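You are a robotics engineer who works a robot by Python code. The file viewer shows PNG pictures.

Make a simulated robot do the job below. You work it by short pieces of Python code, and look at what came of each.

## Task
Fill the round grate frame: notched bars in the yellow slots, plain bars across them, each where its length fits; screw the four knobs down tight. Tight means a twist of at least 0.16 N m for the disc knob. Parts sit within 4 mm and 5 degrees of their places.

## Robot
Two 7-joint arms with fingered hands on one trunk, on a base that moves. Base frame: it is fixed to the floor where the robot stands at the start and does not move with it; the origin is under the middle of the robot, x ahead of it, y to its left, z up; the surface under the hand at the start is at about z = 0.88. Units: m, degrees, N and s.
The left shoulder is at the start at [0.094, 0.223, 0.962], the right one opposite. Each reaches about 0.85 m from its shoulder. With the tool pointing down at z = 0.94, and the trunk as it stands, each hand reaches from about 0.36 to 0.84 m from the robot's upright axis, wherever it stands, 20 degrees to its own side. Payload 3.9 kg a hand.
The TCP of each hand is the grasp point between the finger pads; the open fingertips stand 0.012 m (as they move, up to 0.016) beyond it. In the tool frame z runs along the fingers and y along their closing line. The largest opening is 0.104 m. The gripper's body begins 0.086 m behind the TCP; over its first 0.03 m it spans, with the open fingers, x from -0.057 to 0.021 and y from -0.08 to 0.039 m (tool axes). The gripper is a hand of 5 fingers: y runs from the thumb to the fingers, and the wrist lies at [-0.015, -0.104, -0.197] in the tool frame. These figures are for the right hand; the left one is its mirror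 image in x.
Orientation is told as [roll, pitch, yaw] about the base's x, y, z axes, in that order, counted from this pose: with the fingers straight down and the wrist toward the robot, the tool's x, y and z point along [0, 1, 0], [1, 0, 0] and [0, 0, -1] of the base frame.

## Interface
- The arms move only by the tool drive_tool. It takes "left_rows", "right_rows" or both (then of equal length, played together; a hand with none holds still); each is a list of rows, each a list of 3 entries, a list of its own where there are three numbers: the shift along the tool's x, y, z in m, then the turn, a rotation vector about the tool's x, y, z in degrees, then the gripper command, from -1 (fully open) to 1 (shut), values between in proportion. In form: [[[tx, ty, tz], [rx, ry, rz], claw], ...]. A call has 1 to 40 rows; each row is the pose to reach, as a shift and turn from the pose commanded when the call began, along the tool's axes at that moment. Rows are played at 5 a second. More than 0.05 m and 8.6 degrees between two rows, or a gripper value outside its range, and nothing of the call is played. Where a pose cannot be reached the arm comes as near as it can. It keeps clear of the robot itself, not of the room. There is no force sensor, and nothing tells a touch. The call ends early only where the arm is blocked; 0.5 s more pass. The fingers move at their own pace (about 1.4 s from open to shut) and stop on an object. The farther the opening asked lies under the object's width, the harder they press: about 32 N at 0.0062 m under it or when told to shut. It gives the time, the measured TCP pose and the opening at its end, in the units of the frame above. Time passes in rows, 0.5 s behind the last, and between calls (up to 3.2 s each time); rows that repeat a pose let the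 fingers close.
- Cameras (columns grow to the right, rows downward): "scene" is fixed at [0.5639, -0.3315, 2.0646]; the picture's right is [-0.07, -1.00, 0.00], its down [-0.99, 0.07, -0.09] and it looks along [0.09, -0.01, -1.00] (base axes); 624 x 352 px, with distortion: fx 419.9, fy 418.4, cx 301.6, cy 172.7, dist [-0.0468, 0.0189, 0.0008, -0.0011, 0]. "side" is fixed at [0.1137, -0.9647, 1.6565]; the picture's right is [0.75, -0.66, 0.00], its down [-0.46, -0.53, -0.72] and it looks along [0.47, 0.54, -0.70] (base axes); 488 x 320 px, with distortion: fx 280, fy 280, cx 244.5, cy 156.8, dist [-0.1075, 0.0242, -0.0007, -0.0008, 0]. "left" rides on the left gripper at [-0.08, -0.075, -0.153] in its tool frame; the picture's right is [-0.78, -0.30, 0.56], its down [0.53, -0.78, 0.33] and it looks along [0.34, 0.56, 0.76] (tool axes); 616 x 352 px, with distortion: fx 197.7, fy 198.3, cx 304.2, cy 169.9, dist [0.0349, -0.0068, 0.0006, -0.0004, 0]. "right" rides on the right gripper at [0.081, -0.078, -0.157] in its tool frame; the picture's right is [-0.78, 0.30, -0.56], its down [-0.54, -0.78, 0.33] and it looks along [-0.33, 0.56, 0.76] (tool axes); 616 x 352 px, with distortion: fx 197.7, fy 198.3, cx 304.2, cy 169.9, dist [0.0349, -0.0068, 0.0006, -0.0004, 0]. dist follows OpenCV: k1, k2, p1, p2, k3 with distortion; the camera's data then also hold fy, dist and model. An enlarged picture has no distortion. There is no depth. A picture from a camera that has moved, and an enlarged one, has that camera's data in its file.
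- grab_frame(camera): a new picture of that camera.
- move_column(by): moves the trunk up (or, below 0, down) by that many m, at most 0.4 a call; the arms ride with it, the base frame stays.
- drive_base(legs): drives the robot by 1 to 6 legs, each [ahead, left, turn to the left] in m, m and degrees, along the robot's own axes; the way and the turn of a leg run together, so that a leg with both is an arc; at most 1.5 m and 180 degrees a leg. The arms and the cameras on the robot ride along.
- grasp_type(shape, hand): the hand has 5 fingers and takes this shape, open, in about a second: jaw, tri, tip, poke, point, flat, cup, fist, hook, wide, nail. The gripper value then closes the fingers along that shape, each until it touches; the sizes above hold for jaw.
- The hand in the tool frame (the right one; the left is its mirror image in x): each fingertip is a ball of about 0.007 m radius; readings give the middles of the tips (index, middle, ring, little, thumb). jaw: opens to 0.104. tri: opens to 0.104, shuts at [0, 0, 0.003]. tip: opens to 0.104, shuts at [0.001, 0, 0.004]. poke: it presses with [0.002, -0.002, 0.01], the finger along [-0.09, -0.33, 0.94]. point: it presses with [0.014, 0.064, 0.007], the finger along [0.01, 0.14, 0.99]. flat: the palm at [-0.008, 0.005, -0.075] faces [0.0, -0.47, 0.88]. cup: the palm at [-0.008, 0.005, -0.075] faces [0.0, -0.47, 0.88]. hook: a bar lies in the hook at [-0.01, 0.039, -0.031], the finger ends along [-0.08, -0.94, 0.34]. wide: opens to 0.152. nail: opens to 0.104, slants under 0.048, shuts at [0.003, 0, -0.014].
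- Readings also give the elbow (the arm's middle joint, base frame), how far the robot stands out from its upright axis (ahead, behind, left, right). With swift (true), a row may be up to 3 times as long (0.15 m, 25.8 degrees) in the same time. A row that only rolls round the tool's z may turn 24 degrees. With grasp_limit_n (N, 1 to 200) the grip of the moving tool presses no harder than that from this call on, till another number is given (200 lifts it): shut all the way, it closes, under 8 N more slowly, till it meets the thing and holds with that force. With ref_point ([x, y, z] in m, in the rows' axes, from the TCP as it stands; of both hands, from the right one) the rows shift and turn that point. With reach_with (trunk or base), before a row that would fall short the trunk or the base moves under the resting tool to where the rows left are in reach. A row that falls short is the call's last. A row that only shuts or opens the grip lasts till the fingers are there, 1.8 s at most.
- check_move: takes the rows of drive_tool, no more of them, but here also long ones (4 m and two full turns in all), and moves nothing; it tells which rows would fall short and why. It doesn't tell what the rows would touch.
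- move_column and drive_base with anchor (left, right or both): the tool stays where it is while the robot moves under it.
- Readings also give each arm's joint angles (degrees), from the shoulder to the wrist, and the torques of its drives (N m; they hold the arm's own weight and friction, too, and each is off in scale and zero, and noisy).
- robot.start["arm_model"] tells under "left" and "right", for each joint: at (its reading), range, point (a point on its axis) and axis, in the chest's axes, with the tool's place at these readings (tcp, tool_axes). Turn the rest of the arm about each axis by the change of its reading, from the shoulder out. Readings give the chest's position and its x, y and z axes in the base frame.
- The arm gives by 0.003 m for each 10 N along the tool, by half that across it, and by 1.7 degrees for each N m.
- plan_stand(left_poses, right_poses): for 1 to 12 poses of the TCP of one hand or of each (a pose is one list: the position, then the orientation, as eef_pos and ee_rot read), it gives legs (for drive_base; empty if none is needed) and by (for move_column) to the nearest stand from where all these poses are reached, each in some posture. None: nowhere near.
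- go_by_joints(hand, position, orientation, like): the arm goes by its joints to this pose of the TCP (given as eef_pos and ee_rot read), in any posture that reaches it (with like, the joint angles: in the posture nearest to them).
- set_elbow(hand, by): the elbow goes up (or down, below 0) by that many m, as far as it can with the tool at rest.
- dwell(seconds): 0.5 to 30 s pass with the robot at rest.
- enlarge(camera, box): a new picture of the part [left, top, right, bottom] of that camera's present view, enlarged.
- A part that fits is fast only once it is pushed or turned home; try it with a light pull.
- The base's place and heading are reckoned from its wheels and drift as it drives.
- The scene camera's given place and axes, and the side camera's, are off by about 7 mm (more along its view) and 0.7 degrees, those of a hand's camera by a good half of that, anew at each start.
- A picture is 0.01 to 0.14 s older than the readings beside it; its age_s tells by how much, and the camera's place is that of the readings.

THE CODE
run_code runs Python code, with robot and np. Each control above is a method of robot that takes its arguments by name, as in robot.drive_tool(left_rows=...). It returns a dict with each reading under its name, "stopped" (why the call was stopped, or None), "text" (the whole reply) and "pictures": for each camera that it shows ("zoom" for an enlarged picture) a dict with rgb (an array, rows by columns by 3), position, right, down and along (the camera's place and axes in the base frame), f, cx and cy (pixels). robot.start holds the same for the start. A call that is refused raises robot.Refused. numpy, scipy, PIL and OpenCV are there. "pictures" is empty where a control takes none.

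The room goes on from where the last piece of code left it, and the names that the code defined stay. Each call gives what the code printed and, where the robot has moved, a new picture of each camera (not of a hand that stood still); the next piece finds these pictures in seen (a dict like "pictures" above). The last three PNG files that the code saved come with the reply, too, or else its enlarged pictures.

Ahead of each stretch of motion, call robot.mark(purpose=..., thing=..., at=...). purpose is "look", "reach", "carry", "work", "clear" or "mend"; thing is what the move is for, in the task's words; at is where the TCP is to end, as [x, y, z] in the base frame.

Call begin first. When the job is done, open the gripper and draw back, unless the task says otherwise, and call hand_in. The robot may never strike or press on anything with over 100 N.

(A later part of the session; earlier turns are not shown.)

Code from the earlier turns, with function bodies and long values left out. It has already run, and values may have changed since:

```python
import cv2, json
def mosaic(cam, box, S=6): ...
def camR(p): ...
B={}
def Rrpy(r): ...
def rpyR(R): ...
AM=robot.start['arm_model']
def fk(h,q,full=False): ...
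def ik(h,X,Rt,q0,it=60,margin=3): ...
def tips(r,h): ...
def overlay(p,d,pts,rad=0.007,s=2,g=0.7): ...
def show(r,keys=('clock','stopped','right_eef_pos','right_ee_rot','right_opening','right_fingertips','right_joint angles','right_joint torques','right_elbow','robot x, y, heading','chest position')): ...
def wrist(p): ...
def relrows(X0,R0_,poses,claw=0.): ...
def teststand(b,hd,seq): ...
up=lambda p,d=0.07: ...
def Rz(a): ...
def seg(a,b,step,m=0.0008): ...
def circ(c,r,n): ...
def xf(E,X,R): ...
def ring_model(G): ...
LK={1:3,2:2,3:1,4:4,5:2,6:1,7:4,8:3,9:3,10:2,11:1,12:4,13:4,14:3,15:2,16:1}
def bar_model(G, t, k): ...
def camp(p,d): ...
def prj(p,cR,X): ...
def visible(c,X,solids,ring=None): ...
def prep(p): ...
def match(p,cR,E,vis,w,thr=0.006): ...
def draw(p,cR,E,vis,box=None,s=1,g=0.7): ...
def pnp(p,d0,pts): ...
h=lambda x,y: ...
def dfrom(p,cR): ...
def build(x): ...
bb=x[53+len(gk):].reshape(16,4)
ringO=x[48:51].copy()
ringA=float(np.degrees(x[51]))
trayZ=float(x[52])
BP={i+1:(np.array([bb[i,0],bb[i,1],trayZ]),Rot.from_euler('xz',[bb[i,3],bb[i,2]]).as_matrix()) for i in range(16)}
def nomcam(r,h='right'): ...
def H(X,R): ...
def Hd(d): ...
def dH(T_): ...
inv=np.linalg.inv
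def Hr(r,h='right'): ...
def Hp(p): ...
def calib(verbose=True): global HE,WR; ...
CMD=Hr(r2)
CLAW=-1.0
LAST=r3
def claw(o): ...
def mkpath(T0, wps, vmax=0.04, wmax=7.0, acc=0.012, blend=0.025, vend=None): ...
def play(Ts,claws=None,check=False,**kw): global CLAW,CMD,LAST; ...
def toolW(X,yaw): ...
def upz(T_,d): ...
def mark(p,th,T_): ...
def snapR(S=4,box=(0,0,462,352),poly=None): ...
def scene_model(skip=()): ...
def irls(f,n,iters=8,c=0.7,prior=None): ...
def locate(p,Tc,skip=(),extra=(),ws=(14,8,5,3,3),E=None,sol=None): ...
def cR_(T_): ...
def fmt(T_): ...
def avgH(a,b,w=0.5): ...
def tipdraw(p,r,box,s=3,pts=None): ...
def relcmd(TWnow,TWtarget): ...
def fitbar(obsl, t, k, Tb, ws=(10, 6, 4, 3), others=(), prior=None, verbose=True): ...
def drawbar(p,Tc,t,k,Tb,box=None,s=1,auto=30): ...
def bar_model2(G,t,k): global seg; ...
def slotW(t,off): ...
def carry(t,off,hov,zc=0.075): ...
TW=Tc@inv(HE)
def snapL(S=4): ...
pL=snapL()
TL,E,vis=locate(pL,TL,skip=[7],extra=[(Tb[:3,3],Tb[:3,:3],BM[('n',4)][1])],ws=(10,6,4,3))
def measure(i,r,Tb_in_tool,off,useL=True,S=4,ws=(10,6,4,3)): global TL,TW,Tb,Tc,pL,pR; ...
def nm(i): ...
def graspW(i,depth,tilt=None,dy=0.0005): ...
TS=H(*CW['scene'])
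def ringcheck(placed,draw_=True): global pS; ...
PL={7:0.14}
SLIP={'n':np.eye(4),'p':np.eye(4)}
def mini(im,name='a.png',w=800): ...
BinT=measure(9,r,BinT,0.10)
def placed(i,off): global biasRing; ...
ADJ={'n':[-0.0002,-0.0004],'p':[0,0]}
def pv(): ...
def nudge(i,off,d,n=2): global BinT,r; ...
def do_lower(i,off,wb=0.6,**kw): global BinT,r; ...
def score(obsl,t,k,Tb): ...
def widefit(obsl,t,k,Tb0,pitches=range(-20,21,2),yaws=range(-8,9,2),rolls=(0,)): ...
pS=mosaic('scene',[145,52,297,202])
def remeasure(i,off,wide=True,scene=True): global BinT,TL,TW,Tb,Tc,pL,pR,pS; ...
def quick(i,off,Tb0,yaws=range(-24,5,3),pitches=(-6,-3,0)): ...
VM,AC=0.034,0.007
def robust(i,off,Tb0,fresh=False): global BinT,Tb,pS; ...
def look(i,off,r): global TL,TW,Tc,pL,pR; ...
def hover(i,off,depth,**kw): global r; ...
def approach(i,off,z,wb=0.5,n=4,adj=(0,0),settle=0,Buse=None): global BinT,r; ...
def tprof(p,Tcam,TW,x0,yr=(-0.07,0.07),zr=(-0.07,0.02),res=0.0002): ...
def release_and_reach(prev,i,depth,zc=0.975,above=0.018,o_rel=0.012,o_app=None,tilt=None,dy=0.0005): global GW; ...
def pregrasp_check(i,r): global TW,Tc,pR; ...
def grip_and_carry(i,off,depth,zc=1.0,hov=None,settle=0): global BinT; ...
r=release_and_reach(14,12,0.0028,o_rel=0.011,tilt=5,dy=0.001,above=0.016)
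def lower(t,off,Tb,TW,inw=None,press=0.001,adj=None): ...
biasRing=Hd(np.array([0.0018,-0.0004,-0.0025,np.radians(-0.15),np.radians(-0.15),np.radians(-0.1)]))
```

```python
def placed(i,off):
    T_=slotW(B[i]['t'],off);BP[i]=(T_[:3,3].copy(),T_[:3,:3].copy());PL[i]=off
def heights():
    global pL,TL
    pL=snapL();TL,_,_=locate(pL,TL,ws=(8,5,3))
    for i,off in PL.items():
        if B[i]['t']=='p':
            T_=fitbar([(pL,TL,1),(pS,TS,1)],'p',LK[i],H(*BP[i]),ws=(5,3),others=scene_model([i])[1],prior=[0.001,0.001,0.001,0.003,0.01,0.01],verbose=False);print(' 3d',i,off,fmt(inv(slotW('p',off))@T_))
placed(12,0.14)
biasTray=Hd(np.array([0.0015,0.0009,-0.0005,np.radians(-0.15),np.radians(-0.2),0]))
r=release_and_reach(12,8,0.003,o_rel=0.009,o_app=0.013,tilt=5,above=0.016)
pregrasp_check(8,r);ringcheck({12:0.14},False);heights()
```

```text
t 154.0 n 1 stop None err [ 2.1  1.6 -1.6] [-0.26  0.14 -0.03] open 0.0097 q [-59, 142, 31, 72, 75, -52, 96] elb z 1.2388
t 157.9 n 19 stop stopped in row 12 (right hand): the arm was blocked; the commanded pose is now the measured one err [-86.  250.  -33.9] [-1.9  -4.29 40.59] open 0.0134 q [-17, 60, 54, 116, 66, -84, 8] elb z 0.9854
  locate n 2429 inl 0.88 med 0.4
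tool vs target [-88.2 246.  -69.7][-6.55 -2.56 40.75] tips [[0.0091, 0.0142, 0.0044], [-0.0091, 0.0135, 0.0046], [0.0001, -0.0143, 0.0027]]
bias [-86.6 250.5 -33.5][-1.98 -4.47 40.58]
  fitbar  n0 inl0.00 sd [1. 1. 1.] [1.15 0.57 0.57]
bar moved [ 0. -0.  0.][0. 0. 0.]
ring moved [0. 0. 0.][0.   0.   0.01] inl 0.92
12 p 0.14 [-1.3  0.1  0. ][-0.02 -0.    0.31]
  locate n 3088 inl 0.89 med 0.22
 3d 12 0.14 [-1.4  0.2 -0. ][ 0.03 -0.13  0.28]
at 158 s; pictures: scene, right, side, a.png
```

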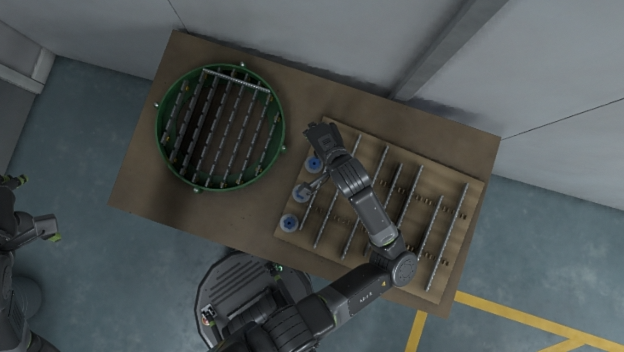

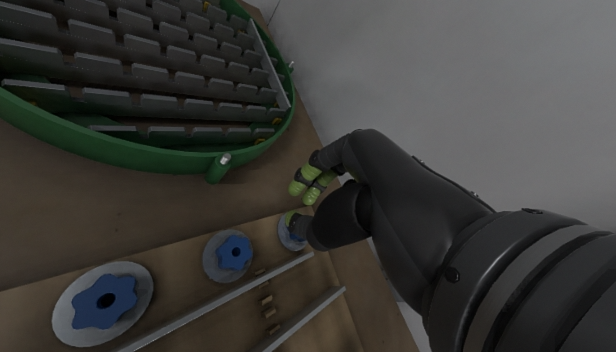

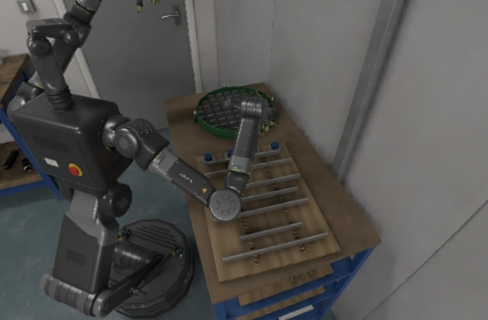

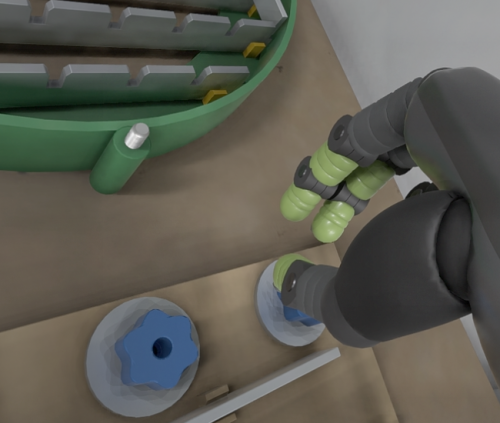

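```python
print(r['text'])
CMD=Hr(r)
pT=mosaic('scene',[268,108,492,312],4);prep(pT);pD=mosaic('side',[185,135,345,295],5)
mini((255*(pT['rgb']/255.)**0.75).astype(np.uint8),'a.png',900);mini((255*(pD['rgb']/255.)**0.75).astype(np.uint8),'b.png',800)
for i in (1,3,6,8,10,13,15):
    T_=fitbar([(pT,TS,1)],'p',LK[i],H(*BP[i]),ws=(6,4,3),prior=[0.001,0.001,1e-5,0.01,1e-4,0.01]);print(i,fmt(inv(H(*BP[i]))@T_))
```

```text
clock: 157.9
left_eef_pos: [0.5894, 0.1183, 1.3575]
left_ee_rot: [0.1, 0.1, 30.4]
left_opening: 0.1038
left_shape: jaw
left_fingertips: [[-0.0063, 0.0581, 0.0027], [0.0111, 0.0579, 0.004], [0.0278, 0.0606, 0.0004], [0.0435, 0.057, -0.0195], [-0.0007, -0.0594, 0.0014]]
left_joint angles: [128.7, -9.6, -45.1, 40.1, 50.9, -115.0, 39.8]
left_joint torques: [15.44, 4.38, 2.4, 0.71, -0.43, 0.66, -0.03]
left_elbow: [0.3117, 0.1646, 1.3245]
right_eef_pos: [0.7239, -0.3865, 0.9795]
right_ee_rot: [0.0, -6.8, 21.9]
right_opening: 0.0134
right_shape: tri
right_fingertips: [[0.0091, 0.0142, 0.0044], [-0.0091, 0.0135, 0.0046], [-0.0247, -0.0071, -0.055], [-0.0364, -0.0084, -0.0612], [0.0001, -0.0143, 0.0027]]
right_joint angles: [-16.9, 59.9, 53.7, 116.3, 66.5, -83.5, 7.9]
right_joint torques: [2.72, 13.93, 4.97, 2.93, -0.09, 0.95, 0.08]
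right_elbow: [0.3932, -0.5569, 0.9854]
right joints allow a turn about the tool's z of: [190.0, -180.0]
trunk travel left (down, up): [-0.25, 0.141]
robot x, y, heading: [0.1386, -0.1084, 30.4]
stands out: [0.578, 0.394, 0.284, 0.598]
chest position: [0.1355, -0.1149, 1.134]
chest axes: [[0.8602, 0.5047, -0.0733], [-0.5059, 0.8626, 0.0023], [0.0644, 0.0351, 0.9973]]
stopped in row 12 (right hand): the arm was blocked; the commanded pose is now the measured one
  fitbar  n230 inl0.77 sd [0.22 0.1  0.01] [0.3  0.01 0.04]
1 [-0.1  0.1 -0. ][-0.42  0.    0.05]
  fitbar  n234 inl0.86 sd [0.16 0.1  0.01] [0.29 0.01 0.03]
3 [ 0.  -1.1  0. ][-3.33 -0.   -0.01]
  fitbar  n210 inl0.91 sd [0.16 0.12 0.01] [0.33 0.01 0.03]
6 [ 0.1  0.  -0. ][-0.45  0.    0.  ]
  fitbar  n197 inl0.88 sd [0.16 0.12 0.01] [0.33 0.01 0.04]
8 [-0.   0.4  0. ][ 0.28 -0.   -0.  ]
  fitbar  n224 inl0.79 sd [0.25 0.12 0.01] [0.33 0.01 0.04]
10 [ 0.9  0.3 -0. ][-0.17 -0.    0.  ]
  fitbar  n267 inl0.86 sd [0.18 0.11 0.01] [0.32 0.01 0.05]
13 [ 0.3 -0.  -0. ][-0.34  0.   -0.03]
  fitbar  n285 inl0.88 sd [0.12 0.12 0.01] [0.32 0.01 0.03]
15 [ 0.1 -1.   0. ][-2.84  0.    0.01]
at 158 s; pictures: a.png, b.png
```

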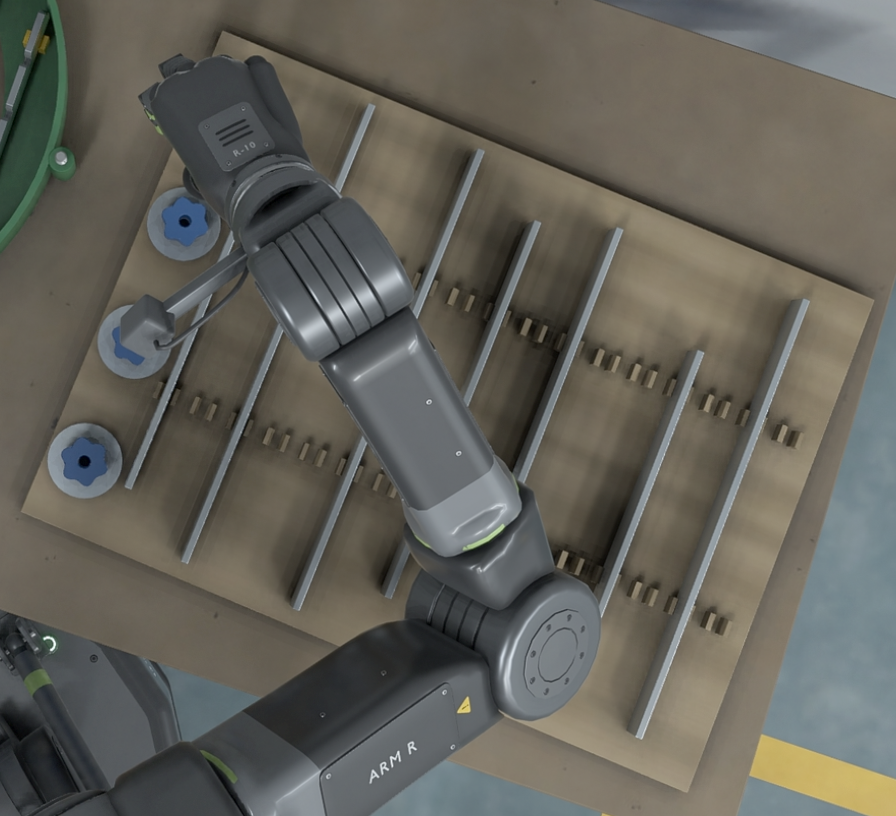

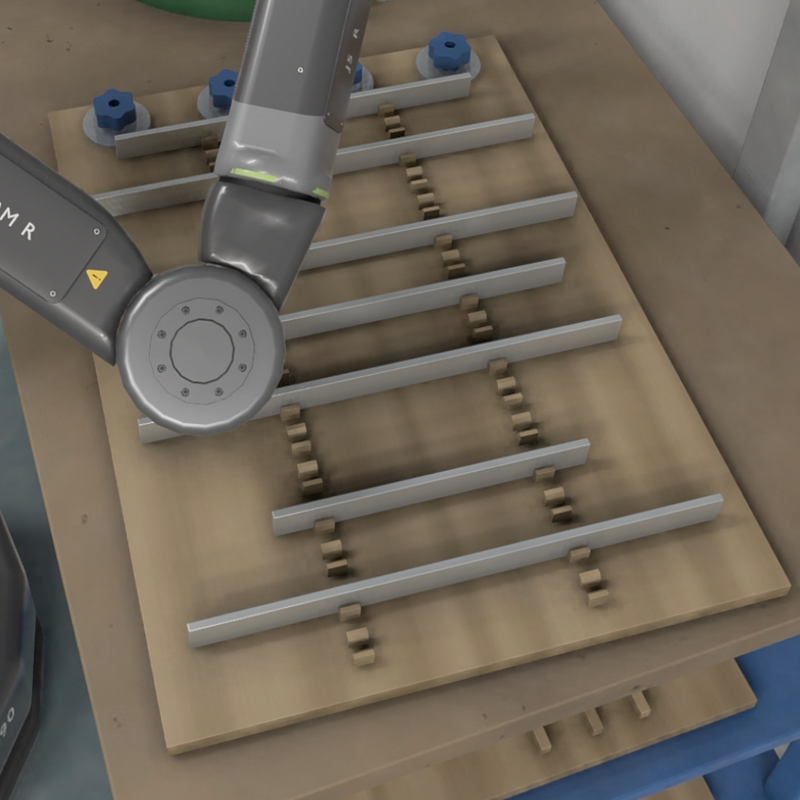

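```python
for i in (10,):
    T_=fitbar([(pT,TS,1)],'p',LK[i],H(*BP[i]),ws=(6,4,3),prior=[0.001,0.001,1e-5,1e-4,1e-4,0.01],verbose=False);BP[i]=(T_[:3,3].copy(),T_[:3,:3].copy())
def chestH(r): 
    return H(np.array(r['chest position']),camR(dict(zip(('right','down','along'),r['chest axes']))))
CH=chestH(r)
def fkB(q,h='right'):
    X,R,p,a=fk(h,q,True);return CH@H(X,R),p@CH[:3,:3].T+CH[:3,3]
def ikB(T_,q0,h='right',**kw):
    Tc_=inv(CH)@T_;return ik(h,Tc_[:3,3],Tc_[:3,:3],q0,**kw)
def simpath(path,q0,every=3):
    q=np.array(q0,float);out=[]
    for k,T_ in enumerate(path):
        q,e=ikB(T_,q,margin=0);out.append((q.copy(),e,fkB(q)[1][3]))
    return out
def family(T_,q0,step=4,n=70,h='right'):
    out=[]
    for sg in(1,-1):
        q,e=ikB(T_,q0,h);prev=None;o=[]
        for _ in range(n):
            x,R,p,a=fk(h,q,True);J=np.vstack([np.cross(a,x-p).T,0.3*a.T]);nv=np.linalg.svd(J)[2][-1]
            nv=nv*sg if prev is None else nv*np.sign(nv@prev);prev=nv
            q2,e=ikB(T_,q+step*nv,h)
            if e>5e-4 or np.abs(q2-q).max()<0.3*step*0.5: break
            q=q2;o.append(q.copy())
        out=o[::-1]+out if sg==-1 else o
    return out
qn=np.array(r['right_joint angles']);print(fmt(inv(Hr(r))@fkB(qn)[0]))
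Tpre=inv(WR)@upz(graspW(8,0.003,5),0.07)@inv(biasTray)
fam=family(Tpre,[100,138,-90,98,120,-80,-70])
for q in fam[::4]: print(np.round(q),fkB(q)[1][3])
def simj(q0,q1,n=10):
    for s in np.linspace(0,1,n+1):
        T_,p=fkB(q0+(q1-q0)*s);print('  ',round(s,1),T_[:3,3],np.round(rpyR(T_[:3,:3])),'elb',p[3])
```

```text
[ 1.6 -1.3 -1.4][-0.12 -0.22  0.02]
[ 59. 140. -87.  97. 161. -68. -98.] [ 0.2266 -0.5789  1.27  ]
[ 68. 140. -86.  97. 152. -71. -90.] [ 0.212  -0.5897  1.236 ]
[ 78. 139. -85.  97. 143. -75. -83.] [ 0.2026 -0.5983  1.1967]
[ 89. 138. -84.  97. 135. -81. -76.] [ 0.1998 -0.6035  1.1546]
[102. 137. -83.  97. 125. -89. -69.] [ 0.2067 -0.6046  1.1006]
[114. 136. -83.  97. 118. -97. -65.] [ 0.2208 -0.6007  1.0589]
[ 125.  135.  -83.   97.  111. -105.  -61.] [ 0.2418 -0.5927  1.0206]
[ 135.  134.  -83.   97.  106. -112.  -58.] [ 0.2649 -0.5829  0.9919]
at 158 s; pictures: none, as the robot has not moved
```

```python
qt=fam[np.argmin([abs(q[0]-75) for q in fam])];print(qt);simj(qn,qt)
def carrypath(i,off,zc=0.99,tilt=5):
    Gw=graspW(i,0.003,tilt);Tg=inv(WR)@Gw;Bi=inv(Gw)@H(BP0[i][0],Rz(-27.33))@SLIP['p']
    Th=inv(WR)@upz(slotW('p',off),0.032)@inv(Bi)
    T1=Tg.copy();T1[2,3]=zc;T2=Th.copy();T2[2,3]=zc
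    return Tg,mkpath(Tg,[T1,T2,Th],blend=[(0.035,0.06),(0.05,0.025)],vmax=VM,acc=AC,wmax=5.5)
BP0={i+1:(np.array([bb[i,0],bb[i,1],trayZ]),None) for i in range(16)}
BPs=BP[12];BP[12]=(BP0[12][0],Rz(-27.33));Tg,pa=carrypath(12,0.14);BP[12]=BPs
o=simpath(pa,[88,139,-98,78,139,-84,-100])
for q,e,el in o[::3]+o[-1:]: print(np.round(q),round(e,4),el)
print('return');Ts=upz(pa[-1],-0.032);Tg8=upz(Tpre,-0.054);T1=Ts.copy();T1[2,3]=0.975;T2=Tg8.copy();T2[2,3]=0.975
o=simpath(mkpath(Ts,[T1,T2,Tg8],blend=[(0.035,0.06),(0.07,0.03)],vmax=0.042,acc=0.011),[-59,142,31,72,75,-52,96])
for q,e,el in o[::2]: print(np.round(q),round(e,4),el)
```

```text
[ 75.7825 139.154  -84.9857  96.6593 145.2172 -73.8912 -84.6056]
   0.0 [ 0.7219 -0.3856  0.9807] [-0. -7. 22.] elb [ 0.3906 -0.5594  0.9868]
   0.1 [ 0.7235 -0.3277  0.9867] [-5. -3. 40.] elb [ 0.4294 -0.556   1.0188]
   0.2 [ 0.7169 -0.2965  0.9911] [-8.  3. 55.] elb [ 0.4546 -0.5545  1.0585]
   0.3 [ 0.7081 -0.2913  0.9942] [-10.   9.  66.] elb [ 0.4651 -0.5558  1.102 ]
   0.4 [ 0.6991 -0.3084  0.998 ] [-10.  15.  74.] elb [ 0.4603 -0.5603  1.1451]
   0.5 [ 0.6883 -0.343   1.0037] [-8. 19. 79.] elb [ 0.441  -0.5675  1.1838]
   0.6 [ 0.6727 -0.389   1.0104] [-5. 21. 80.] elb [ 0.4085 -0.5767  1.2144]
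   0.7 [ 0.6495 -0.4403  1.0153] [-3. 19. 79.] elb [ 0.3654 -0.5862  1.2337]
   0.8 [ 0.6175 -0.4905  1.0142] [-1. 14. 75.] elb [ 0.3145 -0.5942  1.2395]
   0.9 [ 0.578  -0.534   1.0029] [-1.  6. 70.] elb [ 0.2595 -0.5984  1.2305]
   1.0 [ 0.5344 -0.5658  0.9787] [ 0. -5. 63.] elb [ 0.2043 -0.5965  1.2069]
[  88.  139.  -98.   77.  139.  -85. -100.] 0.0 [ 0.1978 -0.6031  1.1539]
[ 83. 140. -89.  78. 142. -89. -96.] 0.0 [ 0.195  -0.5997  1.1781]
[ 78. 140. -84.  94. 143. -70. -76.] 0.0 [ 0.1956 -0.5957  1.2005]
[ 68. 137. -79. 107. 139. -47. -52.] 0.0 [ 0.2282 -0.5937  1.2336]
[ 42. 132. -63. 115. 131. -23. -21.] 0.0002 [ 0.3041 -0.567   1.2997]
[ -1. 144. -40. 114. 133.   0.  10.] 0.0 [ 0.4147 -0.444   1.3859]
[-20. 147. -27. 101. 164.  -1.   1.] 0.0427 [ 0.482  -0.3836  1.3713]
[-36. 147. -14.  79. 164. -14.  16.] 0.0973 [ 0.5364 -0.3478  1.3272]
[-50. 147.  -5.  60. 164. -24.  25.] 0.1295 [ 0.5729 -0.3233  1.2753]
[-52. 147.  -5.  60. 164. -22.  25.] 0.1284 [ 0.5762 -0.3214  1.269 ]
return
[-60. 144.  32.  68.  79. -54.  92.] 0.0 [ 0.5897 -0.3205  1.2354]
[-52. 140.  31.  74.  78. -56.  88.] 0.0 [ 0.5761 -0.3488  1.2591]
[-36. 124.  24.  95.  68. -52.  82.] 0.0002 [ 0.5331 -0.4487  1.2634]
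[ -9. 100.  10. 108.  63. -58.  58.] 0.0 [ 0.4709 -0.5479  1.185 ]
[ -9.  64.  42. 115.  60. -83.  18.] 0.0 [ 0.4181 -0.5526  0.9982]
[-16.  53.  62. 116.  72. -92.  -7.] 0.0001 [ 0.3724 -0.548   0.9562]
[ -20.   48.   77.  111.   84. -103.  -27.] 0.0 [ 0.3419 -0.5468  0.9416]
[ -25.   46.   89.  104.   93. -115.  -45.] 0.0 [ 0.3189 -0.5538  0.9454]
[ -37.   43.   93.   97.  100. -115.  -61.] 0.0 [ 0.273  -0.5663  0.9605]
[ -36.   41.   90.   97.   98. -113.  -63.] 0.0001 [ 0.2659 -0.5601  0.9512]
at 158 s; pictures: none, as the robot has not moved
```

```python
RG=np.array(AM['right']['range']);QM=RG.mean(1);QH=(RG[:,1]-RG[:,0])/2
def simarm(path,q0,k=1.0,pw=6,sub=2,wq=np.ones(7)):
    q=np.array(q0,float);out=[];prev=fkB(q)[0]
    for T2 in path:
        for s in range(sub):
            T_=inv(CH)@avgH(prev,T2,(s+1)/sub)
            for it in range(2):
                x,R,p,a=fk('right',q,True);e=np.r_[T_[:3,3]-x,0.3*cv2.Rodrigues(T_[:3,:3]@R.T)[0].ravel()]
                J=np.vstack([np.cross(a,x-p).T,0.3*a.T]);Jw=J*wq;Jp=Jw.T@inv(Jw@J.T+2e-5*np.eye(6));dq=np.degrees(Jp@e)
                if it==0:
                    z=(q-QM)/QH;g=-k*np.sign(z)*np.abs(z)**pw;dq+=(np.eye(7)-Jp@J)@g
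                q=np.clip(q+dq,RG[:,0],RG[:,1])
        prev=T2;Tq,p=fkB(q);out.append((q.copy(),np.linalg.norm(Tq[:3,3]-T2[:3,3]),p[3]))
    return out
def jpath(q0,q1,zc):
    Ta,Tb_=fkB(q0)[0],fkB(q1)[0];T1=Ta.copy();T1[2,3]=zc;T2=Tb_.copy();T2[2,3]=zc
    return mkpath(Ta,[T1,T2,Tb_],blend=[(0.035,0.06),(0.06,0.03)],vmax=0.04,acc=0.01)
DATA=[([109,137,-92,104,115,-84,-65],[96,42,-87,60,102,-56,-21]),([89,43,-87,61,103,-49,-24],[105,141,-92,95,123,-86,-78]),([85,51,-81,71,102,-47,-25],[94,125,-94,114,122,-57,-55]),
([77,64,-72,85,99,-50,-21],[97,131,-94,44,129,-107,-114]),([97,132,-94,45,129,-107,-114],[77,71,-64,91,100,-57,-21]),([81,133,-92,108,138,-59,-76],[61,76,-47,95,100,-58,-24]),([55,76,-49,96,98,-52,-25],[88,137,-95,64,140,-96,-106]),([88,139,-98,78,139,-84,-100],[-56,143,32,70,79,-56,91])]
DP=[jpath(np.array(a,float),np.array(b,float),0.99) for a,b in DATA]
for k,pw in((0,1),(0.5,1),(1,1),(1,3),(2,3),(2,6),(4,6),(4,12)):
    print(k,pw,[np.round(simarm(p,a,k,pw)[-1][0]-b).astype(int)[[0,2]].tolist() for p,(a,b) in zip(DP,DATA)])
```

```text
0 1 [[1, -2], [3, 0], [1, 0], [0, 0], [3, -4], [4, -5], [-3, -2], [8, -33]]
0.5 1 [[-3, 7], [-3, 0], [-4, 2], [0, 0], [4, -6], [4, -5], [0, 0], [7, -32]]
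1 1 [[-7, 14], [-7, -1], [-9, 3], [1, 1], [4, -6], [4, -5], [2, 1], [7, -30]]
1 3 [[-2, 3], [0, 0], [-1, 0], [2, 2], [7, -10], [7, -9], [2, 1], [7, -30]]
2 3 [[-4, 7], [-2, 0], [-3, 1], [3, 3], [9, -12], [10, -13], [5, 3], [1, -3]]
2 6 [[0, 1], [2, 0], [1, 0], [1, 1], [7, -9], [9, -11], [3, 1], [7, -27]]
4 6 [[-1, 2], [2, 0], [1, 0], [2, 2], [10, -13], [13, -16], [6, 3], [0, 1]]
4 12 [[1, -1], [3, 0], [1, -1], [0, 0], [4, -5], [7, -9], [2, 1], [6, -24]]
at 158 s; pictures: none, as the robot has not moved
```

```python
def midpose(Tt,Tr,f,g):
    Tm=np.eye(4);Tm[:3,3]=Tt[:3,3]+(Tr[:3,3]-Tt[:3,3])*f;Tm[:3,:3]=avgH(Tt,Tr,g)[:3,:3];return Tm
def via(Tt,Tr,lat,g):
    # waypoint on the line where the sideways coordinate (ring frame v) is lat
    v=lambda T_:(Rz(ringA).T@((WR@T_)[:3,3]-ringO))[1]
    return midpose(Tt,Tr,np.clip((lat-v(Tt))/(v(Tr)-v(Tt)),0.05,0.95),g)
def carryP(Tg,Th,zc,lat,g):
    T1=Tg.copy();T1[2,3]=zc;T2=Th.copy();T2[2,3]=zc
    return mkpath(Tg,[T1,via(T1,T2,lat,g),T2,Th],blend=[(0.035,0.06),(0.09,0.16),(0.06,0.025)],vmax=0.038,acc=0.008,wmax=6.8)
def backP(Ts,Tp,zc,lat,g):
    T1=Ts.copy();T1[2,3]=zc;T2=Tp.copy();T2[2,3]=zc
    return mkpath(Ts,[T1,via(T2,T1,lat,g),T2,Tp],blend=[(0.03,0.06),(0.16,0.09),(0.07,0.03)],vmax=0.044,acc=0.011,wmax=8.0)
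SEQ=[(8,0.10),(10,0.06),(6,0.02),(3,-0.02),(15,-0.06),(1,-0.10),(13,-0.14)]
def ends(i,off):
    Gw=graspW(i,0.003,5);Bi=inv(Gw)@H(BP[i][0],Rz(-27.33))@SLIP['p']
    return inv(WR)@Gw,inv(WR)@upz(slotW('p',off),0.032)@inv(Bi)
def summ(o):
    Q=np.array([a[0] for a in o]);return 'n%d minelb %.3f err %.4f marg %.0f j6 %.0f'%(len(o),min(a[2][2] for a in o),max(a[1] for a in o),np.minimum(Q-RG[:,0],RG[:,1]-Q).min(),np.abs(Q[:,5]).min())+' '+str(np.round(Q[-1]).astype(int).tolist())
def simall(lat,g,k,pw,q0,verbose=True):
    q=np.array(q0,float)
    for n,(i,off) in enumerate(SEQ):
        Tg,Th=ends(i,off);q=ikB(Tg,q)[0];o=simarm(carryP(Tg,Th,0.99,lat,g)+[upz(Th,-0.016),upz(Th,-0.032)],q,k,pw);q=o[-1][0];s=summ(o)
        if n+1<len(SEQ):
            o=simarm(backP(upz(Th,-0.032),upz(ends(*SEQ[n+1])[0],0.016),0.975,lat,g),q,k,pw);q=o[-1][0];s+=' | '+summ(o)
        print(' ',i,s)
q0=fam[np.argmin([abs(q[0]-95) for q in fam])]
for lat,g in((-0.12,0.05),(-0.18,0.1),(-0.08,0.15)):
    print(lat,g);simall(lat,g,2,6,q0)
```

```text
-0.12 0.05
  8 n31 minelb 1.105 err 0.0000 marg 8 j6 57 [87, 50, -83, 78, 42, -84, 84] | n25 minelb 1.108 err 0.0000 marg 7 j6 54 [99, 140, -92, 89, 128, -86, -85]
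  10 n32 minelb 1.101 err 0.0000 marg 7 j6 57 [85, 51, -82, 87, 41, -90, 89] | n23 minelb 1.104 err 0.0000 marg 11 j6 54 [97, 136, -94, 105, 127, -72, -70]
  6 n29 minelb 1.098 err 0.0000 marg 11 j6 56 [85, 51, -81, 95, 41, -96, 94] | n21 minelb 1.101 err 0.0000 marg 17 j6 53 [94, 128, -93, 112, 124, -61, -58]
  3 n26 minelb 1.096 err 0.0000 marg 9 j6 55 [84, 50, -82, 101, 41, -101, 99] | n28 minelb 1.099 err 0.0000 marg 8 j6 53 [100, 135, -90, 55, 124, -105, -106]
  15 n35 minelb 1.094 err 0.0000 marg 4 j6 54 [84, 48, -82, 107, 42, -107, 104] | n19 minelb 1.098 err 0.0000 marg 6 j6 53 [93, 121, -93, 115, 119, -55, -49]
  1 n25 minelb 1.103 err 0.0015 marg 0 j6 53 [87, 46, -86, 112, 45, -110, 112] | n27 minelb 1.091 err 0.0000 marg 3 j6 53 [104, 138, -89, 71, 122, -100, -94]
  13 n34 minelb 1.087 err 0.0117 marg 0 j6 54 [94, 42, -94, 116, 52, -112, 122]
-0.18 0.1
  8 n28 minelb 1.096 err 0.0000 marg 8 j6 55 [84, 50, -79, 78, 40, -86, 82] | n24 minelb 1.099 err 0.0000 marg 7 j6 53 [99, 140, -92, 89, 128, -86, -85]
  10 n30 minelb 1.092 err 0.0000 marg 7 j6 55 [83, 51, -78, 87, 39, -91, 87] | n21 minelb 1.095 err 0.0000 marg 11 j6 52 [97, 136, -94, 105, 127, -71, -70]
  6 n27 minelb 1.088 err 0.0000 marg 11 j6 53 [82, 51, -77, 95, 39, -97, 92] | n19 minelb 1.091 err 0.0000 marg 16 j6 51 [93, 128, -93, 112, 124, -60, -59]
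  3 n24 minelb 1.084 err 0.0000 marg 8 j6 53 [81, 50, -77, 101, 39, -103, 97] | n26 minelb 1.088 err 0.0000 marg 7 j6 50 [99, 135, -90, 55, 125, -105, -106]
  15 n33 minelb 1.082 err 0.0000 marg 2 j6 51 [81, 48, -78, 107, 40, -108, 103] | n18 minelb 1.086 err 0.0000 marg 5 j6 50 [91, 121, -92, 115, 121, -54, -50]
  1 n23 minelb 1.096 err 0.0068 marg 0 j6 52 [85, 46, -84, 112, 44, -111, 111] | n25 minelb 1.092 err 0.0000 marg 2 j6 52 [104, 138, -89, 71, 123, -100, -95]
  13 n32 minelb 1.088 err 0.0149 marg 0 j6 53 [93, 42, -94, 116, 51, -112, 122]
-0.08 0.15
  8 n30 minelb 1.103 err 0.0000 marg 8 j6 57 [86, 50, -82, 78, 41, -85, 83] | n25 minelb 1.106 err 0.0000 marg 7 j6 55 [99, 140, -92, 89, 128, -86, -85]
  10 n32 minelb 1.098 err 0.0000 marg 7 j6 56 [85, 51, -80, 87, 40, -91, 88] | n23 minelb 1.101 err 0.0000 marg 11 j6 53 [97, 136, -94, 105, 127, -72, -70]
  6 n29 minelb 1.094 err 0.0000 marg 11 j6 55 [84, 51, -80, 95, 40, -96, 93] | n21 minelb 1.097 err 0.0000 marg 17 j6 52 [94, 128, -93, 112, 124, -60, -59]
  3 n26 minelb 1.093 err 0.0000 marg 9 j6 54 [83, 50, -80, 101, 41, -102, 99] | n28 minelb 1.096 err 0.0000 marg 7 j6 52 [100, 135, -90, 55, 124, -105, -106]
  15 n35 minelb 1.090 err 0.0000 marg 3 j6 52 [83, 48, -81, 107, 41, -107, 104] | n19 minelb 1.094 err 0.0000 marg 6 j6 52 [92, 121, -93, 115, 120, -55, -49]
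  1 n25 minelb 1.101 err 0.0027 marg 0 j6 53 [87, 46, -86, 112, 45, -111, 112] | n27 minelb 1.089 err 0.0000 marg 3 j6 53 [105, 138, -89, 71, 122, -101, -94]
  13 n33 minelb 1.085 err 0.0127 marg 0 j6 53 [93, 42, -94, 116, 51, -112, 122]
at 158 s; pictures: none, as the robot has not moved
```

```python
print(q0);simj(qn,q0,5)
GW=graspW(8,0.003,5)
mark('mend','plain bar, 280 mm',Tpre)
r=robot.go_by_joints(hand='right',position=[float(a) for a in Tpre[:3,3]],orientation=[float(a) for a in rpyR(Tpre[:3,:3])],like=[float(a) for a in q0])
show(r);CMD=Tpre.copy();print(fmt(inv(CMD)@Hr(r)))
pregrasp_check(8,r)
```

```text
[ 94.235  137.783  -83.7741  96.6605 130.7271 -83.9208 -73.3153]
   0.0 [ 0.7219 -0.3856  0.9807] [-0. -7. 22.] elb [ 0.3906 -0.5594  0.9868]
   0.2 [ 0.7269 -0.3037  1.0126] [-11.   1.  52.] elb [ 0.4585 -0.5519  1.0581]
   0.4 [ 0.7167 -0.3229  1.0412] [-17.  14.  67.] elb [ 0.4597 -0.5607  1.1444]
   0.6 [ 0.688  -0.4123  1.0634] [-15.  21.  70.] elb [ 0.3987 -0.5838  1.2029]
   0.8 [ 0.621  -0.5157  1.0518] [-8. 16. 68.] elb [ 0.3001 -0.6061  1.202 ]
   1.0 [ 0.5344 -0.5658  0.9787] [ 0. -5. 63.] elb [ 0.2011 -0.6047  1.133 ]
clock 163.0
stopped None
right_eef_pos [0.535, -0.5658, 0.9787]
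right_ee_rot [0.3, -4.8, 62.9]
right_opening 0.0134
right_fingertips [[0.0091, 0.0142, 0.0044], [-0.0091, 0.0135, 0.0046], [-0.0247, -0.0071, -0.055], [-0.0364, -0.0084, -0.0612], [0.0001, -0.0143, 0.0027]]
right_joint angles [93.9, 138.1, -83.3, 97.3, 130.9, -83.9, -73.0]
right_joint torques [-7.25, 0.62, 6.81, 0.36, 0.85, 0.43, 0.11]
right_elbow [0.2004, -0.605, 1.1355]
robot x, y, heading [0.1385, -0.1083, 30.4]
chest position [0.1345, -0.1178, 1.1332]
[-0.5  0.3  0. ][ 0.07  0.17 -0.2 ]
  locate n 3506 inl 0.85 med 0.41
tool vs target [ -1.8  -0.7 -69.8][-4.75  0.17 -0.1 ] tips [[0.0091, 0.0142, 0.0044], [-0.0091, 0.0135, 0.0046], [0.0001, -0.0143, 0.0027]]
bias [-0.3  0.2 -0.4][ 0.1  -0.03 -0.09]
  fitbar  n261 inl0.95 sd [0.26 0.16 0.43] [0.19 0.32 0.12]
bar moved [-0.2  0.8 -0.3][ 1.58 -0.21 -0.13]
at 163 s; pictures: scene, right, side, a.png
```

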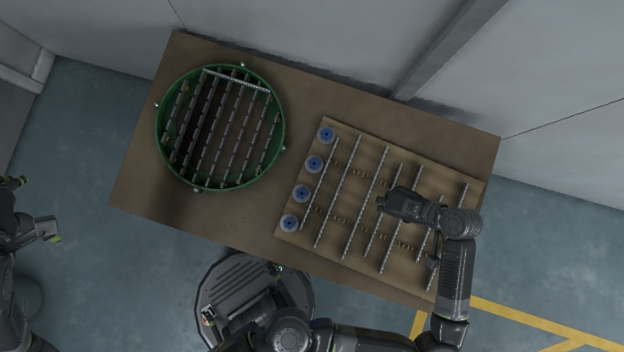

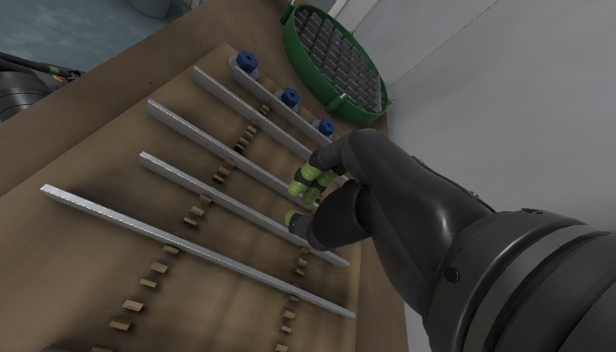

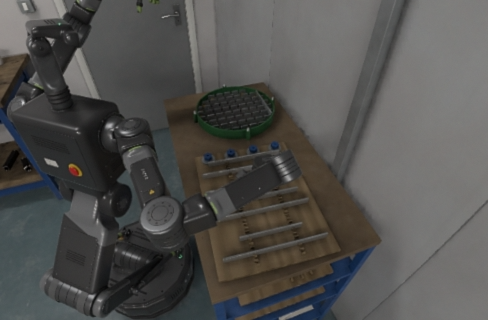

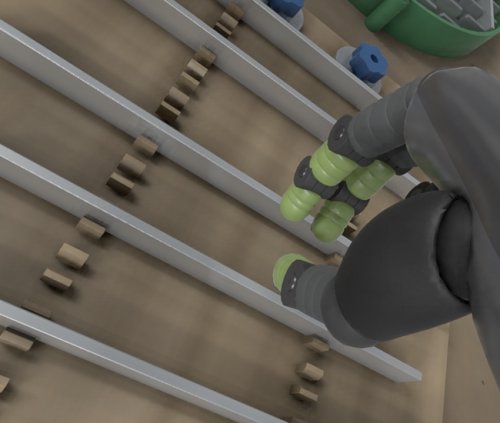

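```python
def guard(path,zmin=1.06):
    global CH
    CH=chestH(LAST)
    for k,pw in((0,1),(3,6)):
        o=simarm(path,LAST['right_joint angles'],k,pw);print('  sim',summ(o))
        if min(a[2][2] for a in o)<zmin: raise Exception('elbow too low')
    for a in range(0,1):
        P_=path if len(path)<=40 else path[::2]+path[-1:]
        tx=robot.check_move(right_rows=relrows(CMD[:3,3],CMD[:3,:3],[(T_[:3,3],T_[:3,:3]) for T_ in P_]))['text']
        if not tx.startswith('every row'): raise Exception(tx)
LAST=r;LAT,GG=-0.12,0.05
def grip_and_carry(i,off,depth,zc=0.99,hov=0.032,settle=0):
    global BinT
    t='p';Tg=relcmd(TW,GW)
    BinT=inv(GW)@H(BP[i][0],Rz(np.degrees(np.arctan2(BP[i][1][1,0],BP[i][1][0,0]))))@SLIP[t]
    Th=inv(WR)@upz(slotW(t,off),hov)@inv(BinT)@inv(biasRing)
    path=carryP(Tg,Th,zc,LAT,GG)+[Th]*settle
    dz=CMD[2,3]-Tg[2,3];dn=[upz(Tg,dz*s) for s in((0.75,0.4,0.12,0) if dz<0.03 else (0.9,0.7,0.45,0.25,0.12,0.04,0))]
    guard(dn+path)
    mark('reach',nm(i),Tg);play(dn+[Tg],[CLAW]*len(dn)+[1.0])
    mark('carry',nm(i),Th)
    return play(path)
def release_and_reach(prev,i,depth,zc=0.975,above=0.016,o_rel=0.011,o_app=0.014,tilt=5,dy=0.0005):
    global GW
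    GW=graspW(i,depth,tilt,dy);Tg=inv(WR)@upz(GW,above)@inv(biasTray)
    path=backP(CMD,Tg,zc,LAT,GG);guard(path)
    mark('clear',nm(prev),CMD);play([CMD.copy()],claw(o_rel))
    cl=[CLAW]*5+[claw(o_app)]*(len(path)-5)
    mark('reach',nm(i),Tg);return play(path,cl)
biasRing=Hd(np.array([0.0011,0.001,-0.0022,np.radians(-0.1),np.radians(-0.1),np.radians(-0.1)]))
biasTray=Hd(np.array([0.0,0.0002,-0.0003,0,0,0]))
SLIP['p']=Hd(np.array([0.0003,-0.0002,0.0,np.radians(-2),np.radians(-0.5),np.radians(-0.5)]))
hover(8,0.10,0.003,settle=1)
```

```text
sim n37 minelb 1.109 err 0.0000 marg 8 j6 57 [88, 50, -79, 79, 42, -87, 81]
  sim n37 minelb 1.102 err 0.0000 marg 8 j6 56 [91, 51, -84, 79, 44, -86, 83]
t 166.0 n 8 stop None err [-0.1 -0.8 -0.2] [-0.08 -0.07 -0.19] open 0.0002 q [99, 139, -96, 98, 127, -77, -79] elb z 1.1118
t 172.8 n 30 stop None err [ 1.2 -1.  -2.4] [-0.15 -0.15  0.14] open 0.0001 q [89, 51, -80, 81, 42, -88, 82] elb z 1.1123
[[0.0083, 0.0054, 0.004], [-0.0089, 0.0052, 0.0033], [0.0001, -0.0093, 0.0015]]
  locate n 1313 inl 0.83 med 0.39
dev tool [0.3 0.1 1.6][-0.08 -0.2  -0.  ]
  locate n 2694 inl 0.82 med 0.27
  fitbar  n161 inl0.94 n177 inl0.58 n223 inl0.92 sd [0.06 0.06 0.09] [0.11 0.06 0.03]
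per camera pitch,yaw  R[-0.08 -0.6 ] L[ 0.09 -0.45] S[ 0.48 -0.41]
bar vs slot [-0.7 -0.9 31. ][-0.11  0.08 -0.49]
bar in tool [-0.0024 -1.9154 17.666 ] [0. 0. 0.][ 7.24 -0.24  0.72] bias [ 1.5 -0.9 -0.8][-0.23 -0.34  0.14]
at 173 s; pictures: scene, right, side, a.png
```

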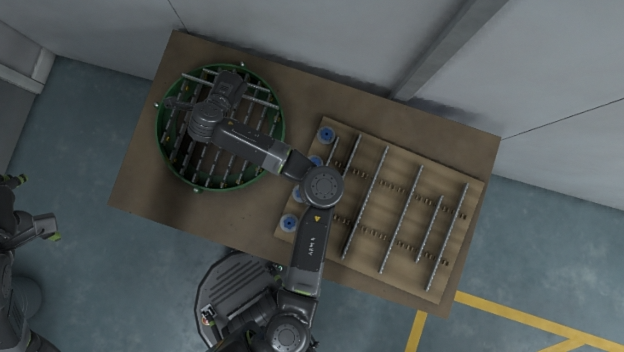

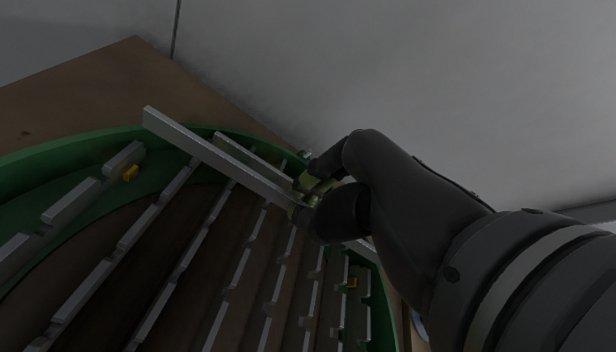

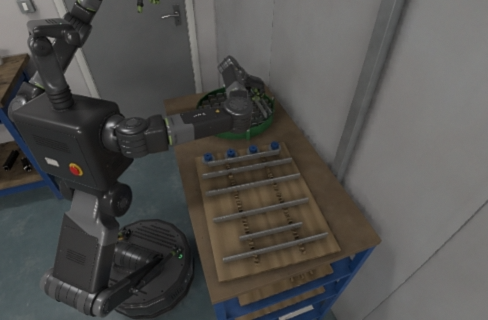

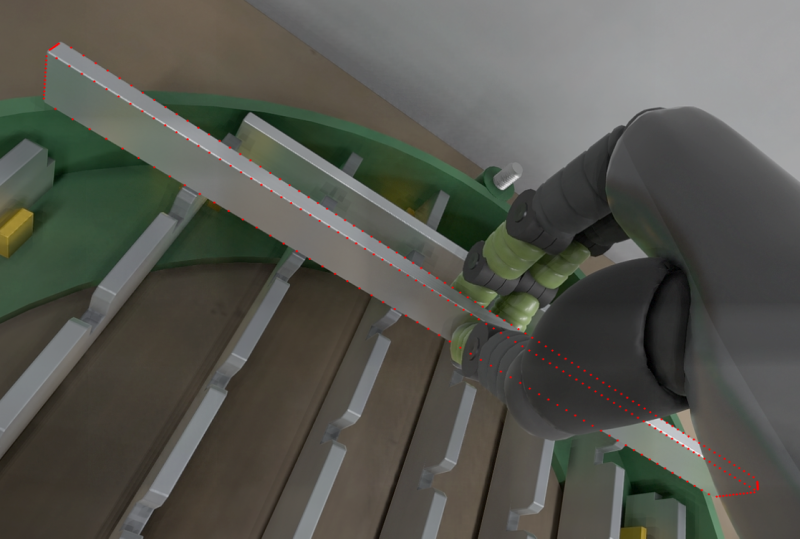

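```python
biasRing=Hd(np.array([0.0015,-0.0004,-0.0012,np.radians(-0.2),np.radians(-0.3),0]))
do_lower(8,0.10,wb=0.3)
```

```text
t 175.1 n 9 stop None err [ 1.  -2.2 -2.1] [-0.03 -0.14  0.  ] open 0.0001 q [85, 51, -80, 81, 40, -85, 84] elb z 1.0993
  locate n 1184 inl 0.79 med 0.39
dev tool [0.8 1.2 0.5][-0.08 -0.03  0.09]
  fitbar  n143 inl0.96 sd [0.31 0.23 0.4 ] [0.21 0.22 0.14]
slip [-0.1  0.1  0.1][ 0.06 -0.25 -0.07]
bar vs slot [-0.6 -0.2 -0.4][-0.05 -0.09 -0.04]
bar in tool [ 0.1217 -1.8394 17.6184] [0. 0. 0.][ 7.18 -0.49  0.77] bias [ 1.8 -1.  -1.5][-0.11 -0.17  0.09]
at 175 s; pictures: scene, right, side, a.png
```

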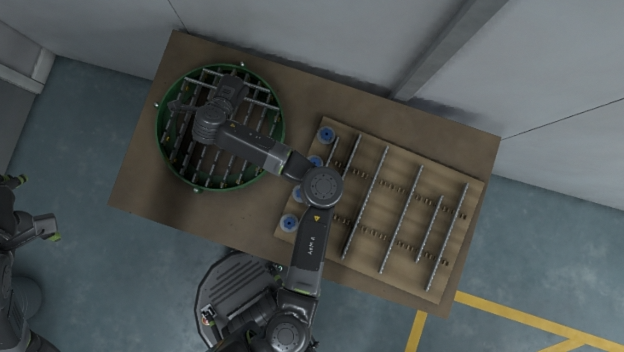

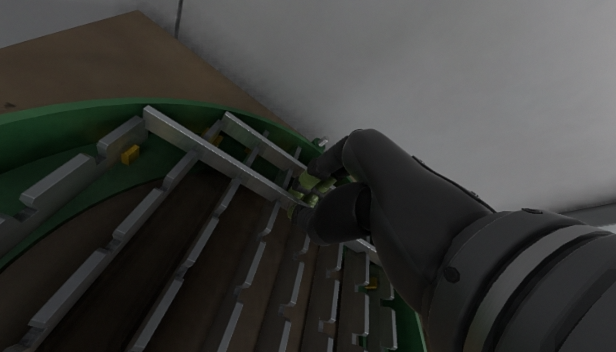

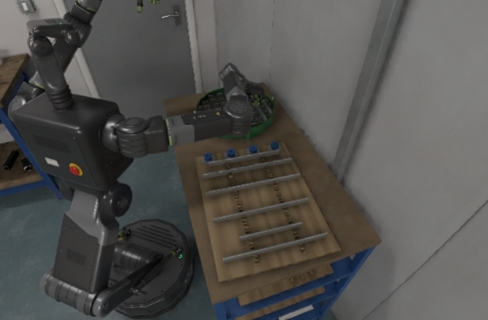

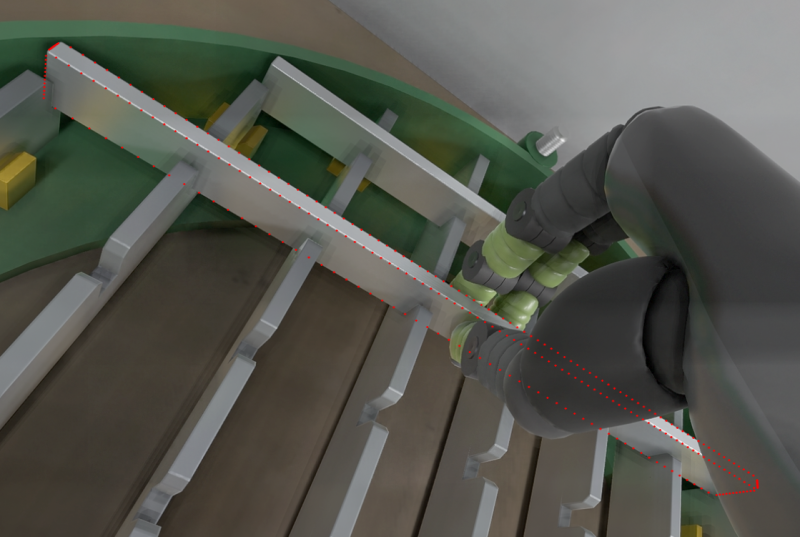

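```python
placed(8,0.10)
r=release_and_reach(8,10,0.003)
pregrasp_check(10,r)
```

```text
sim n25 minelb 1.101 err 0.0000 marg 7 j6 54 [96, 140, -93, 89, 131, -84, -87]
  sim n25 minelb 1.101 err 0.0000 marg 7 j6 54 [98, 140, -93, 89, 129, -86, -85]
t 176.4 n 1 stop None err [-0.1 -1.2 -0. ] [ 0.07 -0.14  0.  ] open 0.0116 q [85, 51, -80, 81, 40, -85, 84] elb z 1.1024
t 182.4 n 25 stop None err [-0.1  1.  -0.8] [-0.28 -0.03 -0.24] open 0.012 q [97, 140, -93, 89, 130, -85, -86] elb z 1.1211
  locate n 2994 inl 0.84 med 0.46
tool vs target [  0.1   0.3 -15.9][-5.11 -0.25 -0.22] tips [[0.0081, 0.0144, 0.0039], [-0.0091, 0.0138, 0.0043], [-0.0001, -0.0149, 0.003]]
bias [ 0.1  0.4 -0.2][-0.11 -0.24 -0.23]
  fitbar  n178 inl0.95 sd [0.46 0.17 0.36] [0.21 0.25 0.13]
bar moved [-0.3  0.2 -0. ][ 0.96 -0.45 -0.23]
at 182 s; pictures: scene, right, side, a.png
```

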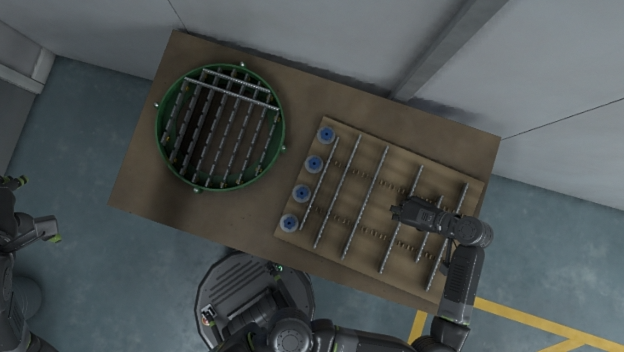

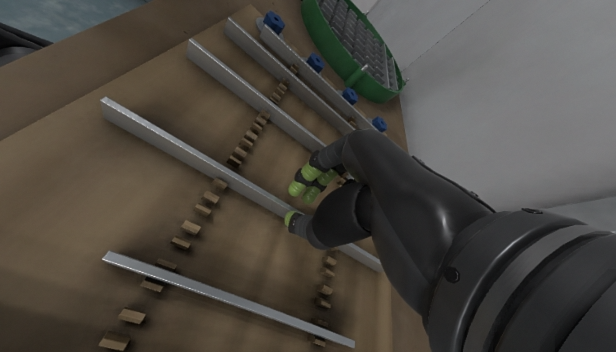

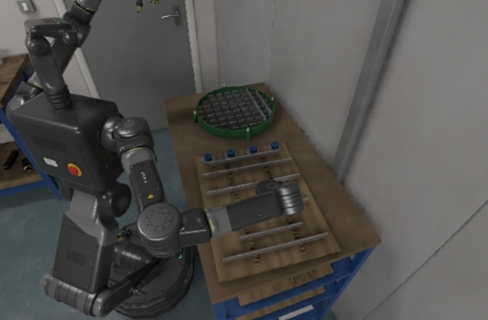

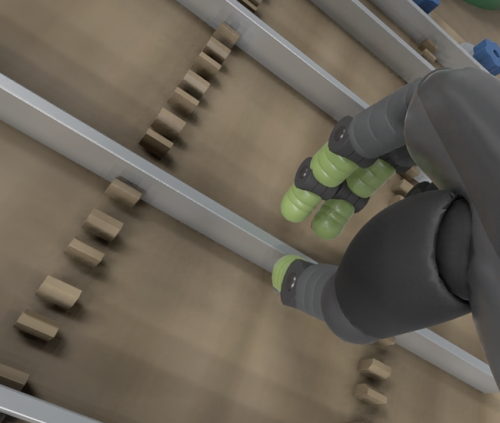

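```python
biasRing=Hd(np.array([0.0017,-0.0008,-0.0012,np.radians(-0.15),np.radians(-0.25),np.radians(0.1)]))
hover(10,0.06,0.003,settle=2)
```

```text
sim n36 minelb 1.104 err 0.0000 marg 7 j6 56 [84, 51, -76, 88, 40, -93, 85]
  sim n36 minelb 1.111 err 0.0000 marg 7 j6 56 [89, 52, -82, 88, 43, -91, 87]
t 184.4 n 5 stop None err [-1.1  0.9 -0.9] [-0.19  0.18  0.13] open 0.0003 q [98, 140, -96, 89, 129, -83, -86] elb z 1.1148
t 191.5 n 32 stop None err [-0.6 -0.3 -1.7] [ 0.    0.05 -0.05] open 0.0003 q [84, 52, -73, 89, 39, -95, 84] elb z 1.0974
[[0.009, 0.0062, 0.0041], [-0.0092, 0.0067, 0.0038], [-0.0011, -0.007, 0.0025]]
  locate n 1569 inl 0.78 med 0.44
dev tool [2.  0.5 0.2][-0.1  -0.14  0.05]
  locate n 2669 inl 0.83 med 0.27
  fitbar  n131 inl0.98 n128 inl0.64 n227 inl0.87 sd [0.11 0.06 0.12] [0.11 0.06 0.03]
per camera pitch,yaw  R[-0.25  3.32] L[-0.14  3.51] S[0.33 3.5 ]
bar vs slot [-2.2  2.6 30.3][ 0.89 -0.09  3.41]
bar in tool [ 2.1303 -1.1594 20.4828] [0. 0. 0.][ 6.07 -0.57 -2.82] bias [ 1.4  0.2 -1.4][-0.09 -0.09 -0.  ]
at 192 s; pictures: scene, right, side, a.png
```

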